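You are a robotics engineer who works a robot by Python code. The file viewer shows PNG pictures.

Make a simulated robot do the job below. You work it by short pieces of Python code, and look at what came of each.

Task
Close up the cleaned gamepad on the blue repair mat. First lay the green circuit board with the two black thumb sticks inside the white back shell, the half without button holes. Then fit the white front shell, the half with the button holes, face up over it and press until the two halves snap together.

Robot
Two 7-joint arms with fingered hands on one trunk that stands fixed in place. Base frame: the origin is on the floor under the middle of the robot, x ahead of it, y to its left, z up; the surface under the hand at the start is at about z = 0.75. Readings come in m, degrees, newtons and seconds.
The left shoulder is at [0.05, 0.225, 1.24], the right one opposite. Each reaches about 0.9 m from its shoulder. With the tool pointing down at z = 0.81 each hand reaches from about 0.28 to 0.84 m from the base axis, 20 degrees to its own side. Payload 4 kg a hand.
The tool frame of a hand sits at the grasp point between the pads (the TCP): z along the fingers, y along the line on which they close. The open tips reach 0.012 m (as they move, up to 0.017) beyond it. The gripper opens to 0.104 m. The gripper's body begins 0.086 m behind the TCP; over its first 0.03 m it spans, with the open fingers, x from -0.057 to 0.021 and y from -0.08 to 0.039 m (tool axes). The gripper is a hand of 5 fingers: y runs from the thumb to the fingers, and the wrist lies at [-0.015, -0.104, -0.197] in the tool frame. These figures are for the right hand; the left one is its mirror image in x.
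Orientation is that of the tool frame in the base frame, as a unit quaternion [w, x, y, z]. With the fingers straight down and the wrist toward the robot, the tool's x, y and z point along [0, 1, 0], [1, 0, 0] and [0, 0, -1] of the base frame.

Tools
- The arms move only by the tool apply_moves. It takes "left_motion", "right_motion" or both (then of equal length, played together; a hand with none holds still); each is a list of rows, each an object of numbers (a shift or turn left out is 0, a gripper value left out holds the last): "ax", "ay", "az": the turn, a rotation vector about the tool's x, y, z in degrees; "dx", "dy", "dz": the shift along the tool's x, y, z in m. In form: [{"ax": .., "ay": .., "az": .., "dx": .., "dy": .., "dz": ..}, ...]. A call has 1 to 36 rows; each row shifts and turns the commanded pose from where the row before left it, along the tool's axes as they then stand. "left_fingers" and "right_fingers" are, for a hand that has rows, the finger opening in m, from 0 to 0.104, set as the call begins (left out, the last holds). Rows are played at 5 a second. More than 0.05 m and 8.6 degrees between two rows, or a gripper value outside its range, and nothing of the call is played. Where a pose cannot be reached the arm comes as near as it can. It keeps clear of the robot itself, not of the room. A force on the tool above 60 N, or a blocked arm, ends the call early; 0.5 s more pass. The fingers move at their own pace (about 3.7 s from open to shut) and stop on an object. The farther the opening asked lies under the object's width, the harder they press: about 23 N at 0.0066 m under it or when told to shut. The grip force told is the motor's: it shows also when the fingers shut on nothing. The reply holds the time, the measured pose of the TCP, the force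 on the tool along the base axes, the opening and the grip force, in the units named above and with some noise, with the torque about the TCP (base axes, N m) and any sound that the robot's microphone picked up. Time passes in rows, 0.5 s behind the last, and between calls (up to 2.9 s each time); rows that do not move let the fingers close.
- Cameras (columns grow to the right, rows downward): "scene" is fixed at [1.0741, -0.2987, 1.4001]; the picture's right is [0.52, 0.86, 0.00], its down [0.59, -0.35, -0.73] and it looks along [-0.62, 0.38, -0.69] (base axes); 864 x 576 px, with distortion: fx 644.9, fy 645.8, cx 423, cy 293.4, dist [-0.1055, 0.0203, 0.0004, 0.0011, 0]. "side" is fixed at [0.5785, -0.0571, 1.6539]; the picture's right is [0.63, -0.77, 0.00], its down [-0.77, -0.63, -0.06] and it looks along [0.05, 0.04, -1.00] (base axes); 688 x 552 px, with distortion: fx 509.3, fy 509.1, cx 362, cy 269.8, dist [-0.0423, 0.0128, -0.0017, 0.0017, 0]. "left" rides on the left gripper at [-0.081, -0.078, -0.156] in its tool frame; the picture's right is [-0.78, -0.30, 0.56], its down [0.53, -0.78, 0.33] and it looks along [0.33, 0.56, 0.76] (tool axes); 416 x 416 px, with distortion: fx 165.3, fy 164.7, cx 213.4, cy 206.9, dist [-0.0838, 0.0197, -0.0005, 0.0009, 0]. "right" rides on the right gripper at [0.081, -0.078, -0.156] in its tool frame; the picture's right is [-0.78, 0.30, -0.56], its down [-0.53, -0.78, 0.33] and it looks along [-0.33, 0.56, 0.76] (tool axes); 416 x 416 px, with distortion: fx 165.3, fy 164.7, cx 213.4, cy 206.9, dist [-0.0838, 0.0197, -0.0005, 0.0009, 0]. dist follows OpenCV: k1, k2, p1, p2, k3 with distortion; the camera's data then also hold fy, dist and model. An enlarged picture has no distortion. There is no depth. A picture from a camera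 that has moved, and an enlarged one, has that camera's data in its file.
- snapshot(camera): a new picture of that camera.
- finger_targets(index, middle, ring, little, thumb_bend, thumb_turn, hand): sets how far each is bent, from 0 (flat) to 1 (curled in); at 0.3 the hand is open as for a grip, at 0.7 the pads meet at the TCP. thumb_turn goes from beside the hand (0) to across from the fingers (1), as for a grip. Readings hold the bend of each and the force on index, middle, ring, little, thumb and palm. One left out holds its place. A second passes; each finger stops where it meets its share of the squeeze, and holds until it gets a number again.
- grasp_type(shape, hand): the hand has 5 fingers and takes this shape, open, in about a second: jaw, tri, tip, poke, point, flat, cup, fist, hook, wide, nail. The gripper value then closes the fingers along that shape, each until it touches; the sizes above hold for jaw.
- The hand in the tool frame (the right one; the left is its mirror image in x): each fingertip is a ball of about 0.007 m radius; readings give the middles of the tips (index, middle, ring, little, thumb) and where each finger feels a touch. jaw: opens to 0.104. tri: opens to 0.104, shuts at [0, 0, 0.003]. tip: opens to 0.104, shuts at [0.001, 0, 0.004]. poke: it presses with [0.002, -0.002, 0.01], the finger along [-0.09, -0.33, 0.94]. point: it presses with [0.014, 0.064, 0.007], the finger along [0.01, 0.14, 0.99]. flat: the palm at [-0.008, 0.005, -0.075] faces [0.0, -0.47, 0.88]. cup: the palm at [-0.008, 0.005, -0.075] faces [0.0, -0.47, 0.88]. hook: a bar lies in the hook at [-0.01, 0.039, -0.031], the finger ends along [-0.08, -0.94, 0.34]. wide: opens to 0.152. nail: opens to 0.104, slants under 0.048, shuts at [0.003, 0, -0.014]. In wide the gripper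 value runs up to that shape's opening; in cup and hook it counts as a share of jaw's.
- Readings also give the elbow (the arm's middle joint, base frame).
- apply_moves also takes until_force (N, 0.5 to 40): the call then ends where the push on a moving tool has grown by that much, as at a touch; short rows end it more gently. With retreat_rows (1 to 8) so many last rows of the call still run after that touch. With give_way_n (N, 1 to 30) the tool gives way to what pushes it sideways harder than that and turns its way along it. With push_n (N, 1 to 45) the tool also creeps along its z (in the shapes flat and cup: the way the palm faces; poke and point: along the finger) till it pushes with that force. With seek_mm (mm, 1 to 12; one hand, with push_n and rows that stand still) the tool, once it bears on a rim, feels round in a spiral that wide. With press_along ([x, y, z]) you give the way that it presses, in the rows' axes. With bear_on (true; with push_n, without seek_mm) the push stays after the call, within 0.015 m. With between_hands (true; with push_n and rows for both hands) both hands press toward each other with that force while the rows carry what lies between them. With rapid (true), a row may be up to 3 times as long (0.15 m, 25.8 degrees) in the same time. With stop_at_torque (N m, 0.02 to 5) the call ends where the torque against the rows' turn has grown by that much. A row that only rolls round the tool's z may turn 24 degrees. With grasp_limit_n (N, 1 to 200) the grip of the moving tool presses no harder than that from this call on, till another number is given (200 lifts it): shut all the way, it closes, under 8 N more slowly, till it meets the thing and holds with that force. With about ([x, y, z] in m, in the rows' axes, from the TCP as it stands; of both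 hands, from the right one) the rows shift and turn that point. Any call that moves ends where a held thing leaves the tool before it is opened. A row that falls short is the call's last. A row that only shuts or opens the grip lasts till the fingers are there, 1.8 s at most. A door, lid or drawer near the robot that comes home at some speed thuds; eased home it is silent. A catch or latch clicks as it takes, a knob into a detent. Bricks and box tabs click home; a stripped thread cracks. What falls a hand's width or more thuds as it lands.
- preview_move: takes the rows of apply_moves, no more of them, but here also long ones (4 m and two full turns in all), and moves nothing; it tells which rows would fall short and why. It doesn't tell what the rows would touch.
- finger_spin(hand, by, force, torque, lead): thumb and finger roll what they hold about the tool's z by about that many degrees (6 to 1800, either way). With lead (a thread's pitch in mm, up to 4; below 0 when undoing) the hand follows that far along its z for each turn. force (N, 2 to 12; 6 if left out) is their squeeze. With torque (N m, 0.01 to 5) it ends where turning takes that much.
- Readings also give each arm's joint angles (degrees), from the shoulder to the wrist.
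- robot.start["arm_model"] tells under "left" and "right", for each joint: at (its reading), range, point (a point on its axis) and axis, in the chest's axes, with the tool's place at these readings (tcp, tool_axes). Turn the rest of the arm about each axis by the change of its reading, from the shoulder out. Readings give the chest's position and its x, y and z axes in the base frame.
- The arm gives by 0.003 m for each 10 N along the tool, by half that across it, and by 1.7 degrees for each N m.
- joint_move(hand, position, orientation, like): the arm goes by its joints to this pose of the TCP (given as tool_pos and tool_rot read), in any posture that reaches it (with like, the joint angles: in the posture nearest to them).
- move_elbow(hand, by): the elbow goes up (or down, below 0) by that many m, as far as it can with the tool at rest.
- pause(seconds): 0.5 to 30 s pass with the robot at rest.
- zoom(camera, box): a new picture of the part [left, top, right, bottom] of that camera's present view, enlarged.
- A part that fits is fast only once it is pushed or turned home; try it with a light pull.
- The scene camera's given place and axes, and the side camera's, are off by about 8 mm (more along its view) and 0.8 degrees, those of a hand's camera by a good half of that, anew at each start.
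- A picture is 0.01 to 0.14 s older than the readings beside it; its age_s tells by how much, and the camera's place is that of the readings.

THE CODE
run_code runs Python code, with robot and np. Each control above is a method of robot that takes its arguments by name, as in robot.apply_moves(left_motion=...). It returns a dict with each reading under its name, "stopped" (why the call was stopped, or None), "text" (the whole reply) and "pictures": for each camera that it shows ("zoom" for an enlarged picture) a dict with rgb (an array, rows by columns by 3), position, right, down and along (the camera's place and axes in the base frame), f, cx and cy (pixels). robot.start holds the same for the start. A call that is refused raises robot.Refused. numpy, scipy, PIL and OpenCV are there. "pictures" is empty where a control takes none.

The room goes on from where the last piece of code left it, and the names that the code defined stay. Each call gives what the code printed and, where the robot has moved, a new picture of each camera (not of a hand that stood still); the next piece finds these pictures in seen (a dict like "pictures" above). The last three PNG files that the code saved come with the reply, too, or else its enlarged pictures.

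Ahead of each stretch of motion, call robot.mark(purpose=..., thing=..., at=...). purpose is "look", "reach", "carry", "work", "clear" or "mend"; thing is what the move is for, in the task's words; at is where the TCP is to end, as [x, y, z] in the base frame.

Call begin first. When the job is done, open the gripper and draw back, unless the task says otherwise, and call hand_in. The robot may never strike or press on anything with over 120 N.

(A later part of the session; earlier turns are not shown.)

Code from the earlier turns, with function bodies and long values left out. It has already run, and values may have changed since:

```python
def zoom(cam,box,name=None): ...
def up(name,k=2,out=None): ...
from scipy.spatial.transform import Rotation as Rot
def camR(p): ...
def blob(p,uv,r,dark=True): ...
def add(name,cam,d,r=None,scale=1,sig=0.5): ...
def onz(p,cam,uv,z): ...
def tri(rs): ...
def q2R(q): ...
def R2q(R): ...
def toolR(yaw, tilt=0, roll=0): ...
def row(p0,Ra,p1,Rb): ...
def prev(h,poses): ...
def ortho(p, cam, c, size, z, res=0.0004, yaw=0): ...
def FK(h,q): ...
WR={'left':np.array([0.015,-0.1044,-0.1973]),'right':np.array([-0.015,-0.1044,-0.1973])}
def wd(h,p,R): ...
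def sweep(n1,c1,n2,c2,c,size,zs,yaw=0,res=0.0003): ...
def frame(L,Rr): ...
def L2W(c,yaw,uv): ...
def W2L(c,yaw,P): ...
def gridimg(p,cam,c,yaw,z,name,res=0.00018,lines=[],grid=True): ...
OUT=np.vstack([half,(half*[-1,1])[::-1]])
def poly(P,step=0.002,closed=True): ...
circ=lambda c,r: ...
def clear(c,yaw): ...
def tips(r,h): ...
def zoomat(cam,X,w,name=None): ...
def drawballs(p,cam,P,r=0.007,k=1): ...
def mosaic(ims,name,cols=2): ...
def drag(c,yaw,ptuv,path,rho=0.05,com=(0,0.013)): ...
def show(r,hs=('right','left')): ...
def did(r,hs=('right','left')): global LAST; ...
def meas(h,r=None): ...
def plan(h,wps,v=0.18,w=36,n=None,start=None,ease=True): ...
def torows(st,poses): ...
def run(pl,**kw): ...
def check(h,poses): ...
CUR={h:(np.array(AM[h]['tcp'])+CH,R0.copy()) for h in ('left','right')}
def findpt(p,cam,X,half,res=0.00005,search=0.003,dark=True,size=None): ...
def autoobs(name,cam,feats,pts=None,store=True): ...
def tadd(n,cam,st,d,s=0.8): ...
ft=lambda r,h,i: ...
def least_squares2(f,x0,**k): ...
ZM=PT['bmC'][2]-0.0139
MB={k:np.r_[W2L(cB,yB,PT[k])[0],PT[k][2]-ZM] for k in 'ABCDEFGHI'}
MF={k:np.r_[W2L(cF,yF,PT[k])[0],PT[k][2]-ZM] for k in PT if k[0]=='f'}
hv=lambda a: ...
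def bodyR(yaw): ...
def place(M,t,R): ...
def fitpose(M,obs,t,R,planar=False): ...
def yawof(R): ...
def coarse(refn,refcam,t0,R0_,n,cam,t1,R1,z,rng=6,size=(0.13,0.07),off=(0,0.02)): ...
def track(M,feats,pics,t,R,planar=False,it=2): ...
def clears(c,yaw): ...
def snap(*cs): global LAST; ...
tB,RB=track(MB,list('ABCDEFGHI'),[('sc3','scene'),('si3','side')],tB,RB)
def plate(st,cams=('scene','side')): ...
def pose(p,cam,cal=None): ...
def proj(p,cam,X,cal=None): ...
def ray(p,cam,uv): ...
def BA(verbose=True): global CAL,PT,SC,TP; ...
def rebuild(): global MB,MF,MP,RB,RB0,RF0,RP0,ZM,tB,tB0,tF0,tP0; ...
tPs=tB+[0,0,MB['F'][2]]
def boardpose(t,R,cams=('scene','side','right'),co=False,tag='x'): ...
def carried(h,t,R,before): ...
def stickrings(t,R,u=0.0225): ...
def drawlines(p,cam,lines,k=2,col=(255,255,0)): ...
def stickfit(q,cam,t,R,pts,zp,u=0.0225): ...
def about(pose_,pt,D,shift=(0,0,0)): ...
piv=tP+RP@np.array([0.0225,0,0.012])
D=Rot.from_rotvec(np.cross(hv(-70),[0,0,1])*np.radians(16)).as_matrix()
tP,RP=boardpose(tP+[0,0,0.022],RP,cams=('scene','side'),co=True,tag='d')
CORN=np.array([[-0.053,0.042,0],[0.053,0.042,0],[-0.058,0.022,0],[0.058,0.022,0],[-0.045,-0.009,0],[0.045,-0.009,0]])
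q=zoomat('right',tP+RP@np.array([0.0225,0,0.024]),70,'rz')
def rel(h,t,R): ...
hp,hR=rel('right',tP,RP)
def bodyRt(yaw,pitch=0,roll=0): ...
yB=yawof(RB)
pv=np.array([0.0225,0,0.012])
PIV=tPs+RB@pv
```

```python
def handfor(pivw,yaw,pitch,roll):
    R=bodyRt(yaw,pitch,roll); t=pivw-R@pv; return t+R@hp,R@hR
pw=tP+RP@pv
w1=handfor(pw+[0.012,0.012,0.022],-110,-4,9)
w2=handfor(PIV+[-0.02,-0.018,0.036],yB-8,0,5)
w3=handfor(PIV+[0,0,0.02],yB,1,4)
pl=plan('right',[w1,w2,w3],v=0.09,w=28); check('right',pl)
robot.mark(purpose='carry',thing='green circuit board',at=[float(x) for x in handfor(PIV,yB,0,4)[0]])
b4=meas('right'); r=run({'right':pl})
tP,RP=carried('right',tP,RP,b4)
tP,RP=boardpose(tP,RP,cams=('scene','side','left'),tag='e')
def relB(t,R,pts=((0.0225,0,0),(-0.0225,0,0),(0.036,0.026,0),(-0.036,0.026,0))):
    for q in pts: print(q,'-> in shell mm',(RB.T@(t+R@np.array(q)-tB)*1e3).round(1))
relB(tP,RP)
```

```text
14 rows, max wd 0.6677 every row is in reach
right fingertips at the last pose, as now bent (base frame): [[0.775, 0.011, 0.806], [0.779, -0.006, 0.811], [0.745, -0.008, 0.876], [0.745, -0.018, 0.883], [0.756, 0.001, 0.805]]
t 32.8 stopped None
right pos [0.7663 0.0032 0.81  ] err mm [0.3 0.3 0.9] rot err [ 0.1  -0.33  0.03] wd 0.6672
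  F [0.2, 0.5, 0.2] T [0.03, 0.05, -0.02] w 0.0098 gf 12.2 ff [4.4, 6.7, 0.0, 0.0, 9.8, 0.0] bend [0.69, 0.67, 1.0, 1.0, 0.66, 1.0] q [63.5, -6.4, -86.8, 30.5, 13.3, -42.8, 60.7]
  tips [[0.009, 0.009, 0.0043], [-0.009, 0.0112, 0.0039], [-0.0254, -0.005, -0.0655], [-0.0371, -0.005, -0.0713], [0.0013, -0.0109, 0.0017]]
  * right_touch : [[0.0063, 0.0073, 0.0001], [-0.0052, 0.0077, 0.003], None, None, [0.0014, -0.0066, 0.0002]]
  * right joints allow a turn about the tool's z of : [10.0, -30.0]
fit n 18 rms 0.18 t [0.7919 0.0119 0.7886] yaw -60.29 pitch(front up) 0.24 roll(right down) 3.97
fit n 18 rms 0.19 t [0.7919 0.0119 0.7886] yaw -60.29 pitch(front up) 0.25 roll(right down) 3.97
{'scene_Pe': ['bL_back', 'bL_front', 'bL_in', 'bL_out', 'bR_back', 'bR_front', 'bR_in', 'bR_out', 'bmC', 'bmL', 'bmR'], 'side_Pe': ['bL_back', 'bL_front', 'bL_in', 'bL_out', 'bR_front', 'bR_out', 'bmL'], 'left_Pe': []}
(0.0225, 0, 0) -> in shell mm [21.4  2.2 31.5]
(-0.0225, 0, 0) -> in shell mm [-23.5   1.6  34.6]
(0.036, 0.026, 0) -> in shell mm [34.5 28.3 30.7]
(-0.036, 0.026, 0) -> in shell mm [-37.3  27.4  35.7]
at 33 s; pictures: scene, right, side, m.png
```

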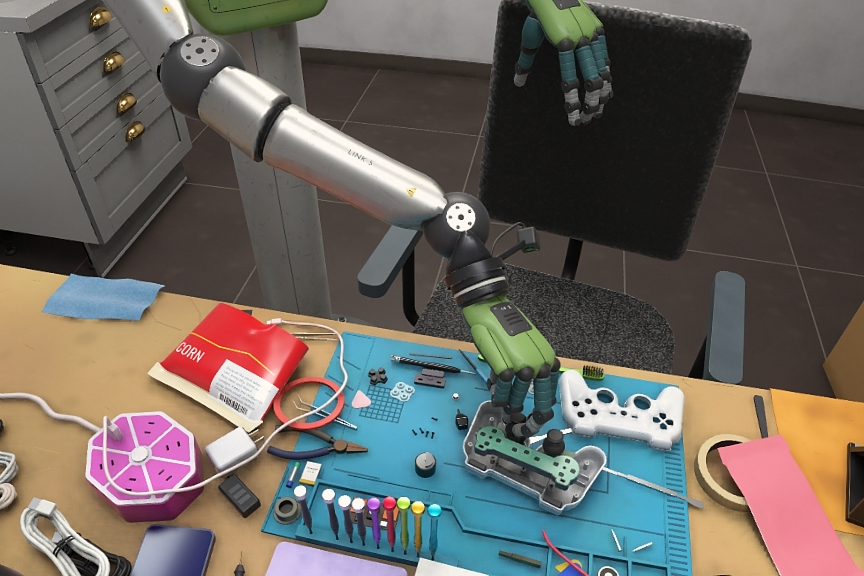

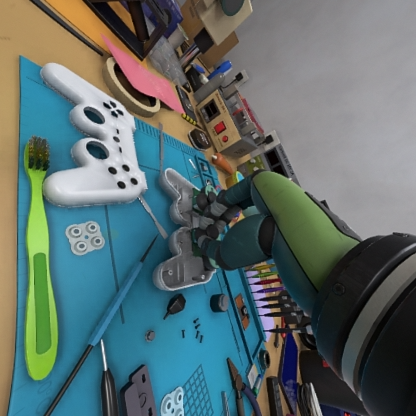

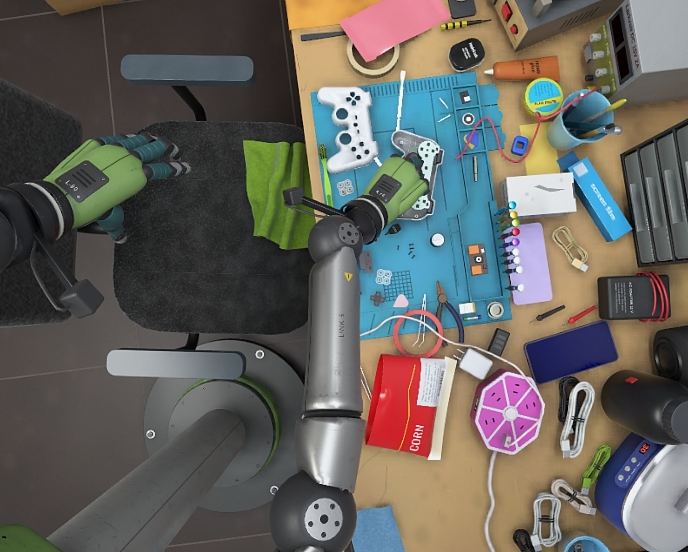

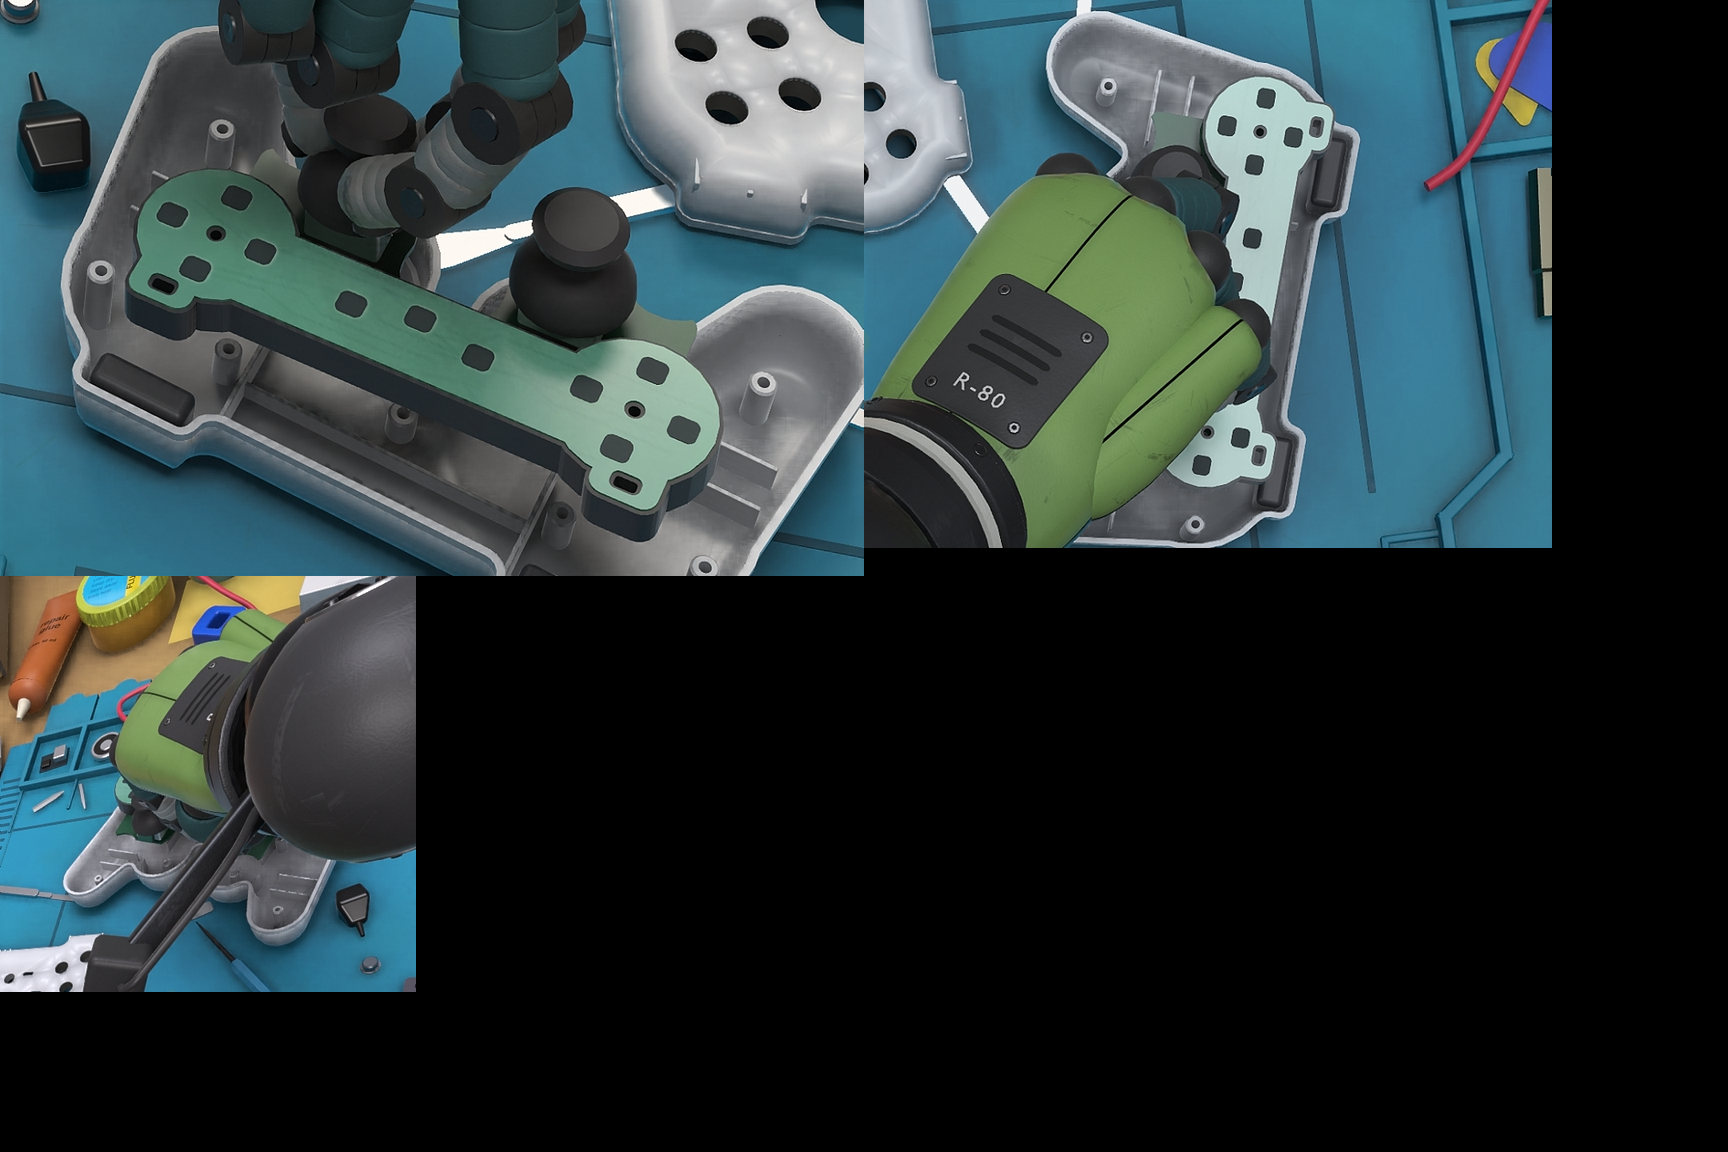

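```python
def corr(h,t,R,t1,R1):
    D=R1@R.T; return t1+D@(CUR[h][0]-t),D@CUR[h][1]
def Ptarget(z,roll=4,pitch=0):
    R=bodyRt(yB,pitch,roll); return tB+RB@np.array([0.0225,0,z])-R@np.array([0.0225,0,0]),R
pl=plan('right',[corr('right',tP,RP,*Ptarget(0.026)),corr('right',tP,RP,*Ptarget(0.016))],v=0.015); check('right',pl)
b4=meas('right'); r=run({'right':pl})
tP,RP=carried('right',tP,RP,b4)
tP,RP=boardpose(tP,RP,cams=('scene','side'),tag='f'); relB(tP,RP)
_=track(MB,list('ABHI'),[('scene_Pf','scene'),('side_Pf','side')],tB,RB,planar=True)
```

```text
8 rows, max wd 0.6737 every row is in reach
right fingertips at the last pose, as now bent (base frame): [[0.773, 0.013, 0.79], [0.777, -0.004, 0.796], [0.743, -0.006, 0.861], [0.743, -0.017, 0.869], [0.754, 0.002, 0.789]]
t 34.7 stopped None
right pos [0.7635 0.0032 0.7941] err mm [-0.5 -1.   0.5] rot err [-0.   -0.21 -0.25] wd 0.6727
  F [-0.4, -0.4, -0.2] T [0.0, 0.03, -0.02] w 0.0083 gf 12.1 ff [4.6, 7.1, 0.1, 0.1, 9.8, 0.0] bend [0.69, 0.67, 1.0, 1.0, 0.66, 1.0] q [62.2, -9.2, -86.8, 24.7, 11.9, -40.3, 62.1]
  tips [[0.0079, 0.0091, 0.0038], [-0.009, 0.0112, 0.0039], [-0.0254, -0.005, -0.0655], [-0.0371, -0.005, -0.0713], [-0.0005, -0.0107, 0.0019]]
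  * right_touch : [[0.0049, 0.0068, 0.0002], [-0.0063, 0.0086, 0.0033], None, None, [-0.0004, -0.0065, -0.0005]]
  * right joints allow a turn about the tool's z of : [10.0, -30.0]
fit n 18 rms 0.11 t [0.7893 0.0113 0.7715] yaw -58.25 pitch(front up) 3.99 roll(right down) 3.35
fit n 18 rms 0.11 t [0.7893 0.0113 0.7715] yaw -58.25 pitch(front up) 4.01 roll(right down) 3.35
{'scene_Pf': ['bL_back', 'bL_front', 'bL_in', 'bL_out', 'bR_back', 'bR_front', 'bR_in', 'bR_out', 'bmC', 'bmL', 'bmR'], 'side_Pf': ['bL_back', 'bL_front', 'bL_in', 'bL_out', 'bR_front', 'bR_out', 'bmL']}
(0.0225, 0, 0) -> in shell mm [23.9  2.3 14.7]
(-0.0225, 0, 0) -> in shell mm [-21.   -0.   17.3]
(0.036, 0.026, 0) -> in shell mm [36.1 28.9 15.7]
(-0.036, 0.026, 0) -> in shell mm [-35.7  25.2  19.9]
fit n 7 rms 0.17 t [0.7901 0.013  0.7555] yaw -61.00 pitch(front up) 0.00 roll(right down) 0.00
fit n 7 rms 0.17 t [0.7901 0.013  0.7555] yaw -61.01 pitch(front up) 0.00 roll(right down) 0.00
{'scene_Pf': ['A', 'B', 'H', 'I'], 'side_Pf': ['A', 'B', 'H']}
at 35 s; pictures: scene, right, side, m.png
```

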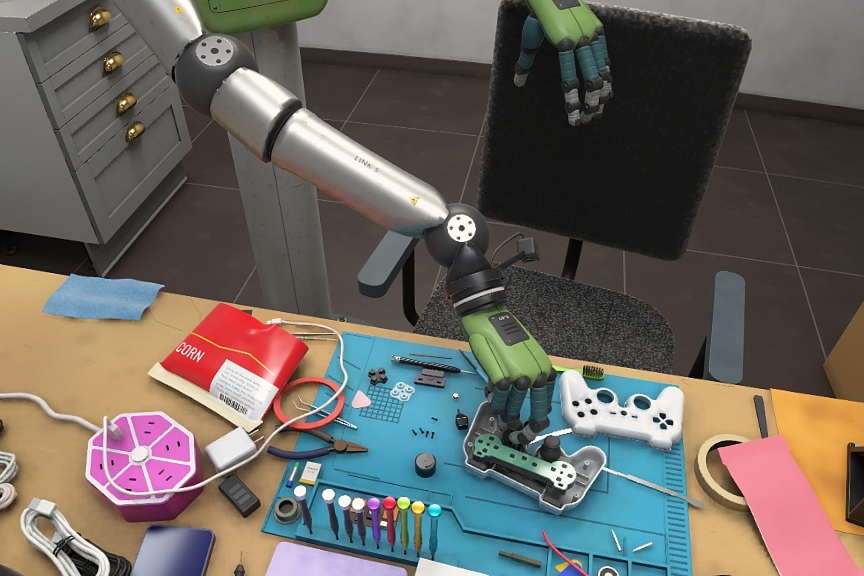

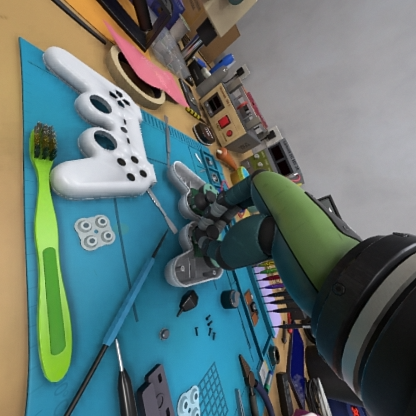

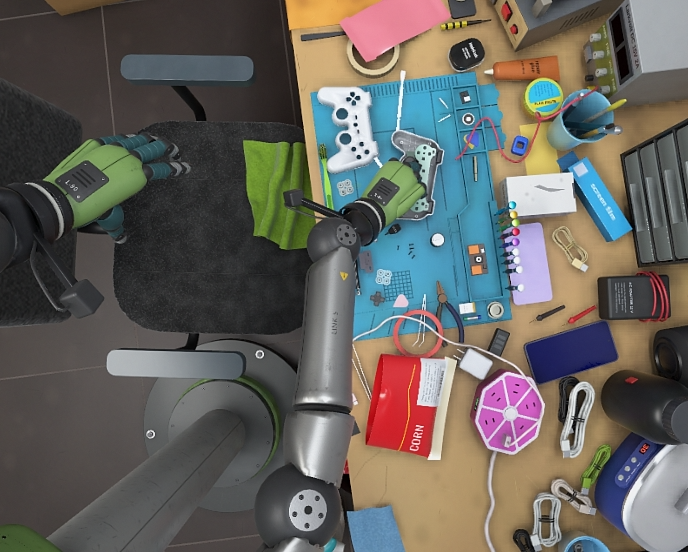

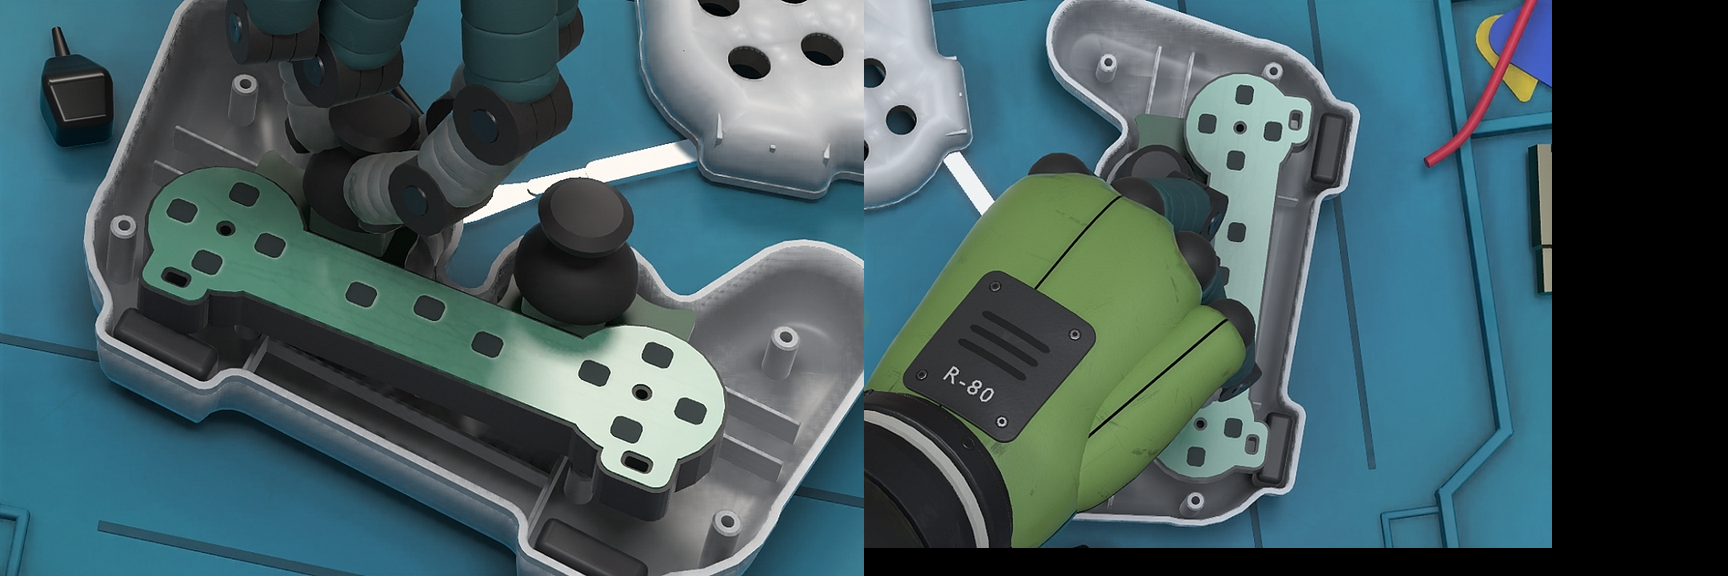

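```python
pl=plan('right',[corr('right',tP,RP,*Ptarget(0.0143,3.5,2)),corr('right',tP,RP,*Ptarget(0.0115,3.5,1))],v=0.008,w=8); check('right',pl)
b4=meas('right'); r=run({'right':pl})
tP,RP=carried('right',tP,RP,b4)
tP,RP=boardpose(tP,RP,cams=('scene','side'),tag='f')
tB,RB=track(MB,list('ABHI'),[('scene_Pf','scene'),('side_Pf','side')],tB,RB,planar=True); relB(tP,RP)
```

```text
6 rows, max wd 0.6782 every row is in reach
right fingertips at the last pose, as now bent (base frame): [[0.775, 0.013, 0.788], [0.777, -0.003, 0.792], [0.745, -0.007, 0.858], [0.744, -0.017, 0.865], [0.755, 0.004, 0.787]]
t 36.2 stopped None
right pos [0.7663 0.0054 0.7905] err mm [ 1.4 -0.7 -0.3] rot err [ 0.04 -0.28 -0.01] wd 0.6788
  F [0.1, -1.1, -0.5] T [0.03, 0.05, 0.0] w 0.0088 gf 11.9 ff [5.2, 6.7, 0.1, 0.0, 10.4, 0.0] bend [0.69, 0.67, 1.0, 1.0, 0.66, 1.0] q [62.4, -12.1, -84.6, 18.6, 14.2, -38.2, 61.5]
  tips [[0.0079, 0.0091, 0.0038], [-0.009, 0.0112, 0.0039], [-0.0254, -0.005, -0.0655], [-0.0371, -0.005, -0.0713], [-0.0005, -0.0107, 0.0019]]
  * right_touch : [[0.0059, 0.0062, -0.0003], [-0.006, 0.0079, 0.002], None, None, [0.0011, -0.0075, 0.0002]]
  * right joints allow a turn about the tool's z of : [0.0, -20.0]
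fit n 17 rms 0.09 t [0.7909 0.0138 0.7688] yaw -62.94 pitch(front up) -1.02 roll(right down) 3.60
fit n 17 rms 0.1 t [0.7909 0.0138 0.7688] yaw -62.94 pitch(front up) -1.02 roll(right down) 3.60
{'scene_Pf': ['bL_back', 'bL_front', 'bL_in', 'bL_out', 'bR_back', 'bR_front', 'bR_in', 'bR_out', 'bmC', 'bmL', 'bmR'], 'side_Pf': ['bL_back', 'bL_front', 'bL_in', 'bL_out', 'bR_front', 'bmL']}
fit n 6 rms 0.22 t [0.7903 0.0142 0.7555] yaw -61.83 pitch(front up) 0.00 roll(right down) 0.00
fit n 6 rms 0.22 t [0.7903 0.0142 0.7555] yaw -61.83 pitch(front up) 0.00 roll(right down) 0.00
{'scene_Pf': ['A', 'B', 'H'], 'side_Pf': ['A', 'B', 'H']}
(0.0225, 0, 0) -> in shell mm [22.1  0.2 11.9]
(-0.0225, 0, 0) -> in shell mm [-22.8   1.1  14.7]
(0.036, 0.026, 0) -> in shell mm [36.  25.9 10.6]
(-0.036, 0.026, 0) -> in shell mm [-35.8  27.3  15.1]
at 36 s; pictures: scene, right, side, m.png
```

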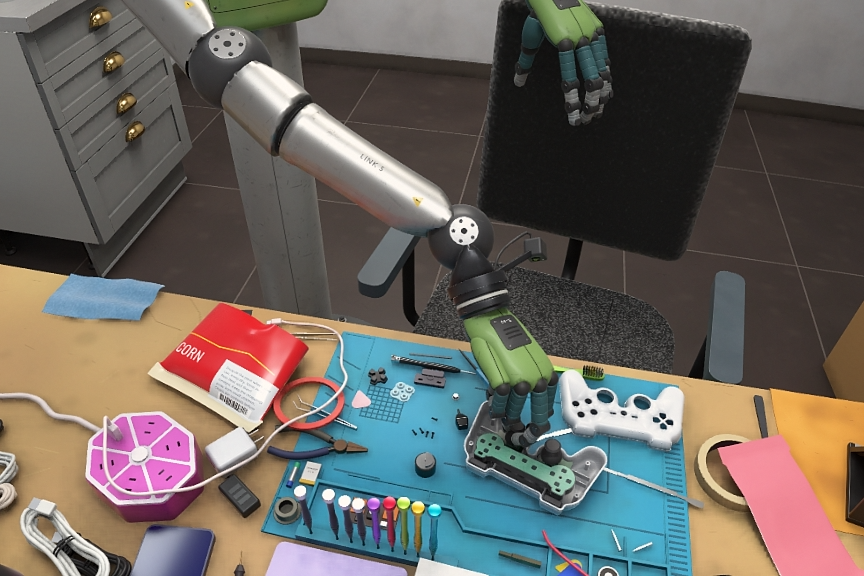

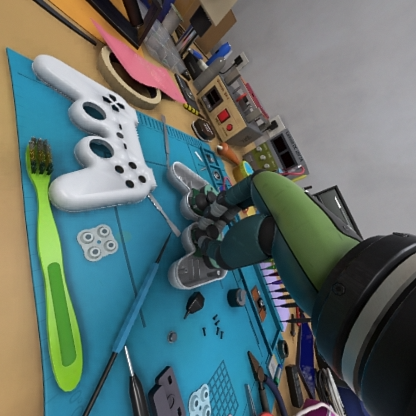

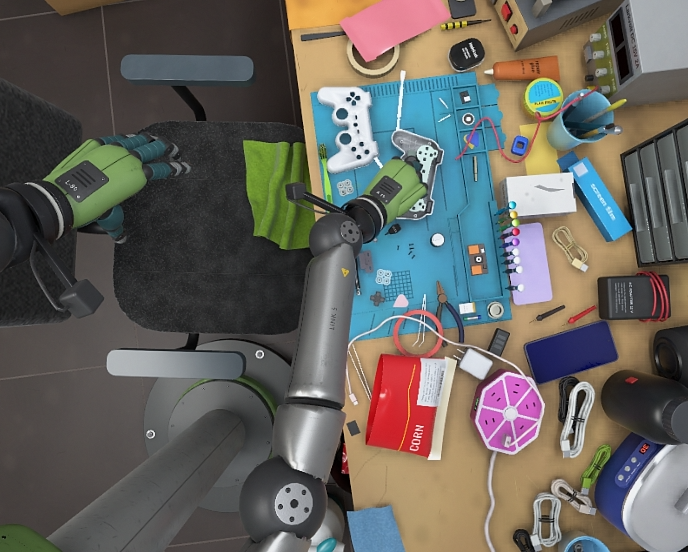

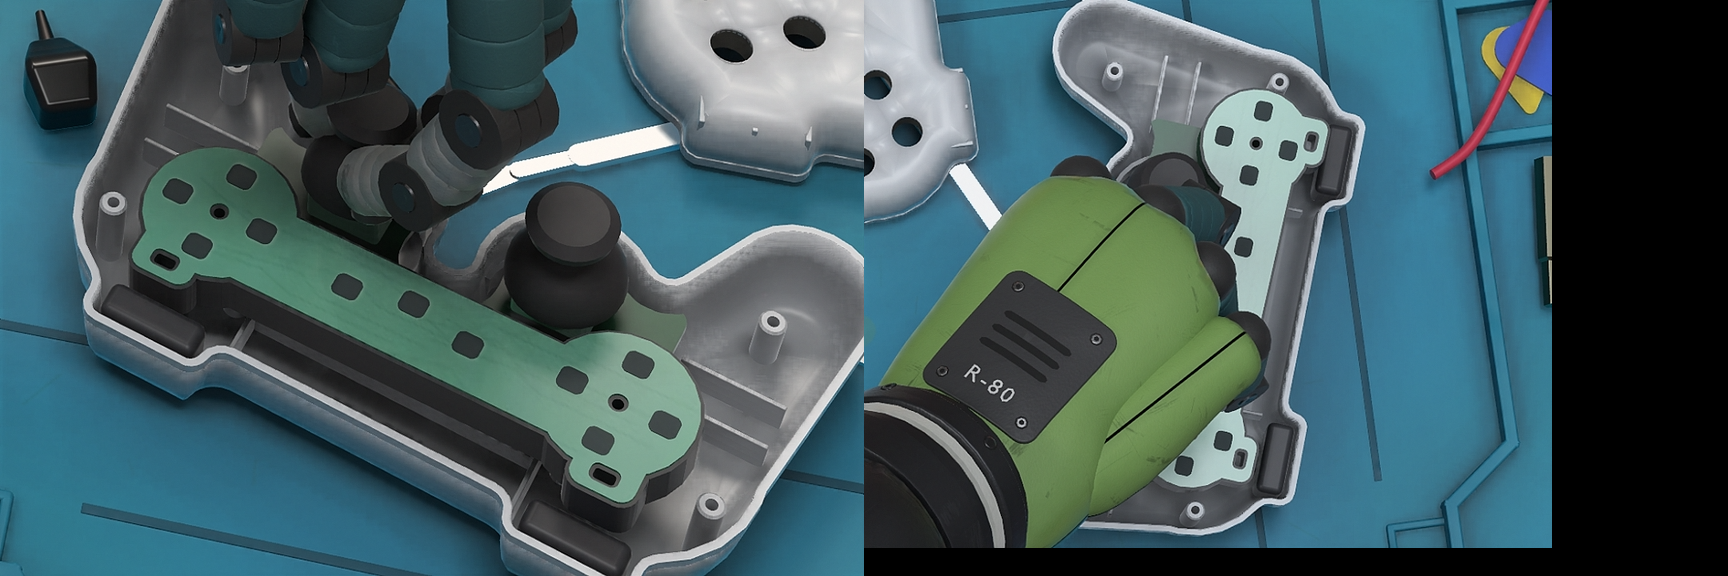

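```python
robot.mark(purpose='clear',thing='green circuit board',at=[0.66,-0.2,0.88])
r=run({'right':[CUR['right']]*3},right_fingers=0.031)
tP,RP=boardpose(tB+[0,0,0.0102],RB,cams=('scene','side'),tag='g')
tB,RB=track(MB,list('ABHI'),[('scene_Pg','scene'),('side_Pg','side')],tB,RB,planar=True); relB(tP,RP)
print((tips(r,'right')[[0,1,4]]-tP)@RP)
```

```text
t 38.0 stopped None
right pos [0.7664 0.0051 0.7906] err mm [ 1.5 -1.  -0.2] rot err [ 0.04 -0.29 -0.09] wd 0.6788
  F [0.1, 0.1, -0.4] T [0.0, 0.02, 0.04] w 0.0326 gf 0.0 ff [0.0, 0.1, 0.0, 0.0, 0.1, 0.0] bend [0.58, 0.58, 0.95, 0.96, 0.57, 1.0] q [62.4, -12.0, -84.7, 18.7, 14.1, -38.2, 61.6]
  tips [[0.0085, 0.0233, 0.004], [-0.0088, 0.0229, 0.0034], [-0.0248, -0.0061, -0.0556], [-0.0373, -0.0083, -0.0623], [0.0006, -0.0232, 0.0027]]
  * left_mean force : [-0.07, -0.14, 0.19]
  * right_mean force : [-0.04, -0.09, -0.12]
  * right joints allow a turn about the tool's z of : [0.0, -20.0]
fit n 15 rms 0.11 t [0.7903 0.0137 0.766 ] yaw -62.95 pitch(front up) -0.11 roll(right down) -0.01
fit n 15 rms 0.11 t [0.7903 0.0137 0.766 ] yaw -62.95 pitch(front up) -0.10 roll(right down) -0.00
{'scene_Pg': ['bL_back', 'bL_front', 'bL_in', 'bL_out', 'bR_back', 'bR_front', 'bR_in', 'bR_out', 'bmC', 'bmL', 'bmR'], 'side_Pg': ['bL_back', 'bL_front', 'bL_out', 'bR_front']}
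fit n 6 rms 0.25 t [0.7901 0.0142 0.7555] yaw -61.84 pitch(front up) 0.00 roll(right down) 0.00
fit n 6 rms 0.25 t [0.7901 0.0142 0.7555] yaw -61.84 pitch(front up) 0.00 roll(right down) 0.00
{'scene_Pg': ['A', 'B', 'H'], 'side_Pg': ['A', 'B', 'H']}
(0.0225, 0, 0) -> in shell mm [22.5  0.1 10.5]
(-0.0225, 0, 0) -> in shell mm [-22.5   0.9  10.5]
(0.036, 0.026, 0) -> in shell mm [36.5 25.8 10.4]
(-0.036, 0.026, 0) -> in shell mm [-35.4  27.2  10.4]
[[ 0.0002 -0.0013  0.0246]
 [ 0.0077  0.0137  0.0288]
 [ 0.0456 -0.0112  0.0164]]
at 38 s; pictures: scene, right, side, m.png
```

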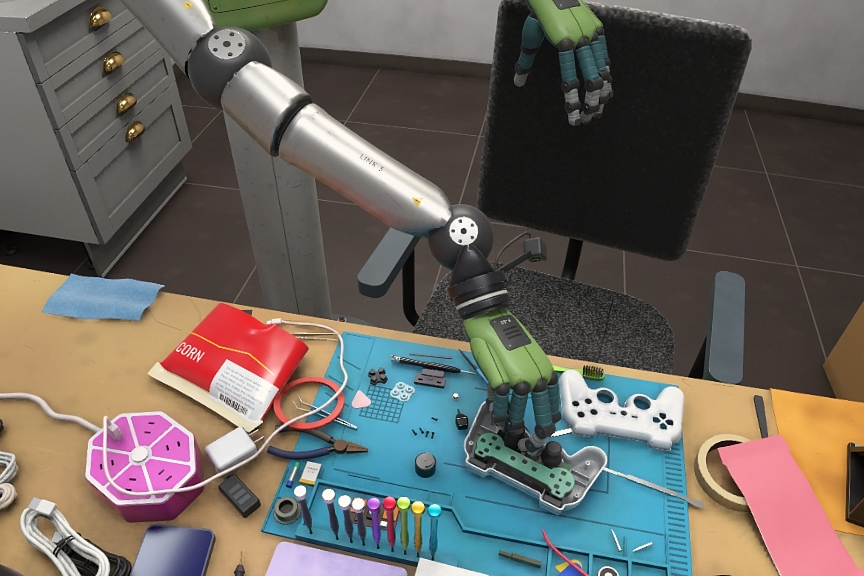

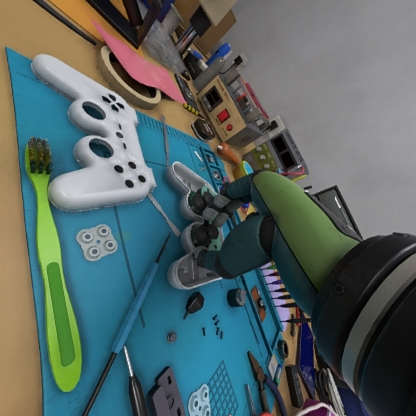

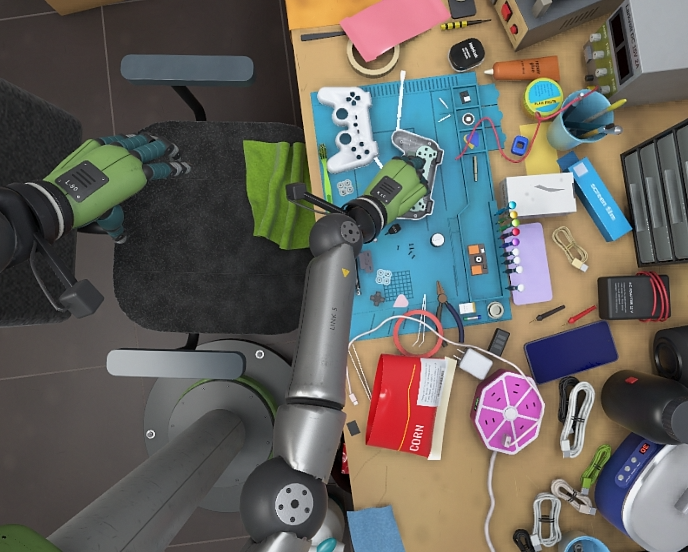

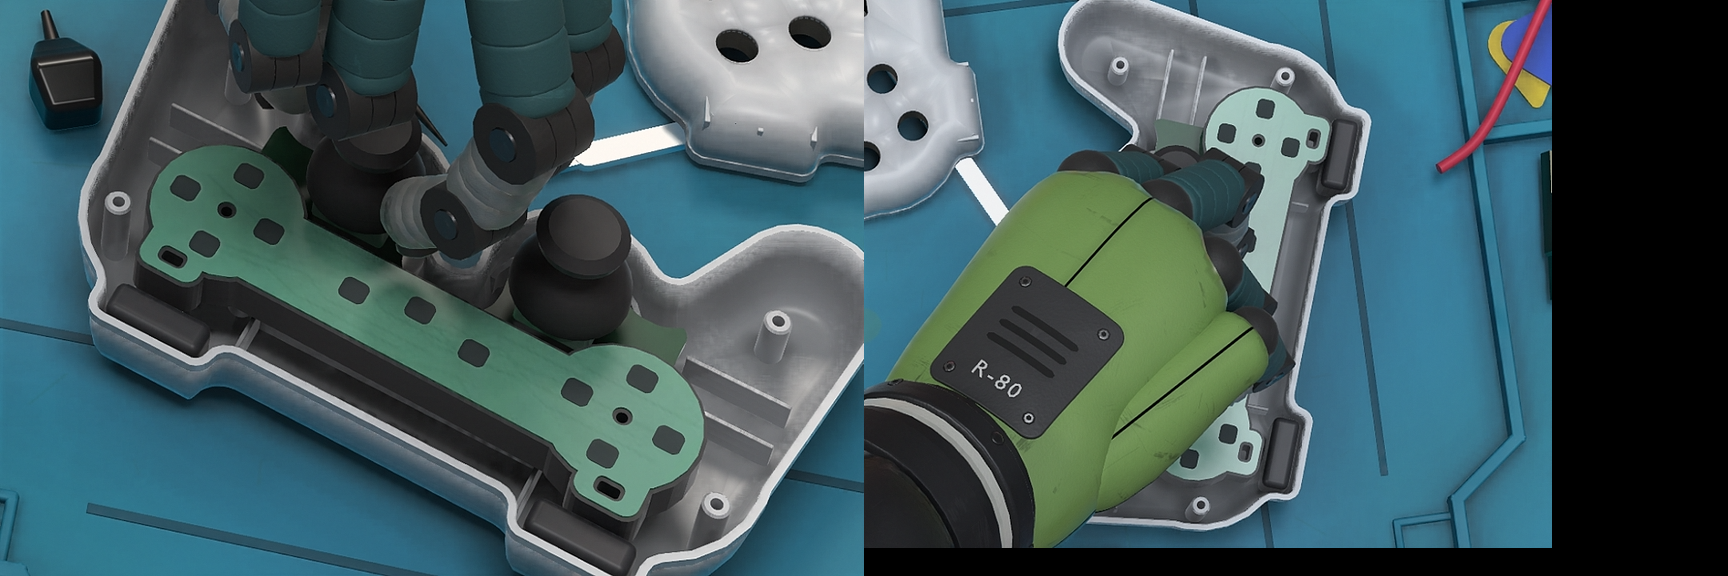

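```python
snap()
FW=lambda u,v,z: tF0+RF0@np.array([u,v,z])/1e3
def grid_plane(u,vs,zs,fn):
    L=[np.array([fn(u,v,zs[0]),fn(u,v,zs[-1])]) for v in vs]+[np.array([fn(u,vs[0],z),fn(u,vs[-1],z)]) for z in zs]; return L
q1=zoomat('right',FW(60,-25,8),70,'rf1'); q2=zoomat('right',FW(35,45,8),70,'rf2'); q3=zoomat('scene',FW(25,45,8),110,'sf3'); q4=zoomat('right',FW(10,-10,8),70,'rf4')
ol=lambda z: np.array([FW(u*1e3,v*1e3,z) for u,v in OUT])
mosaic([drawlines(q1,'right',[ol(0),ol(5)],col=(255,0,0)),drawlines(q2,'right',[ol(0),ol(5)],col=(255,0,0)),drawlines(q3,'scene',[ol(0),ol(5)],k=1,col=(255,0,0)),drawlines(q4,'right',[],col=(255,0,0))],'m.png')
print(MF)
```

```text
{'fB1': array([0.0361, 0.0269, 0.0165]), 'fB2': array([0.0431, 0.0118, 0.0163]), 'fB3': array([0.0513, 0.0339, 0.0166]), 'fB4': array([0.0583, 0.0188, 0.0166]), 'fLs': array([-0.0225, -0.    ,  0.0155]), 'fPS': array([0.   , 0.021, 0.016]), 'fRs': array([0.0225, 0.    , 0.0157]), 'fSel': array([-0.0131,  0.0239,  0.0156]), 'fSt': array([0.0132, 0.024 , 0.0162]), 'fX': array([-0.047 ,  0.0231,  0.0152])}
at 38 s; pictures: m.png
```

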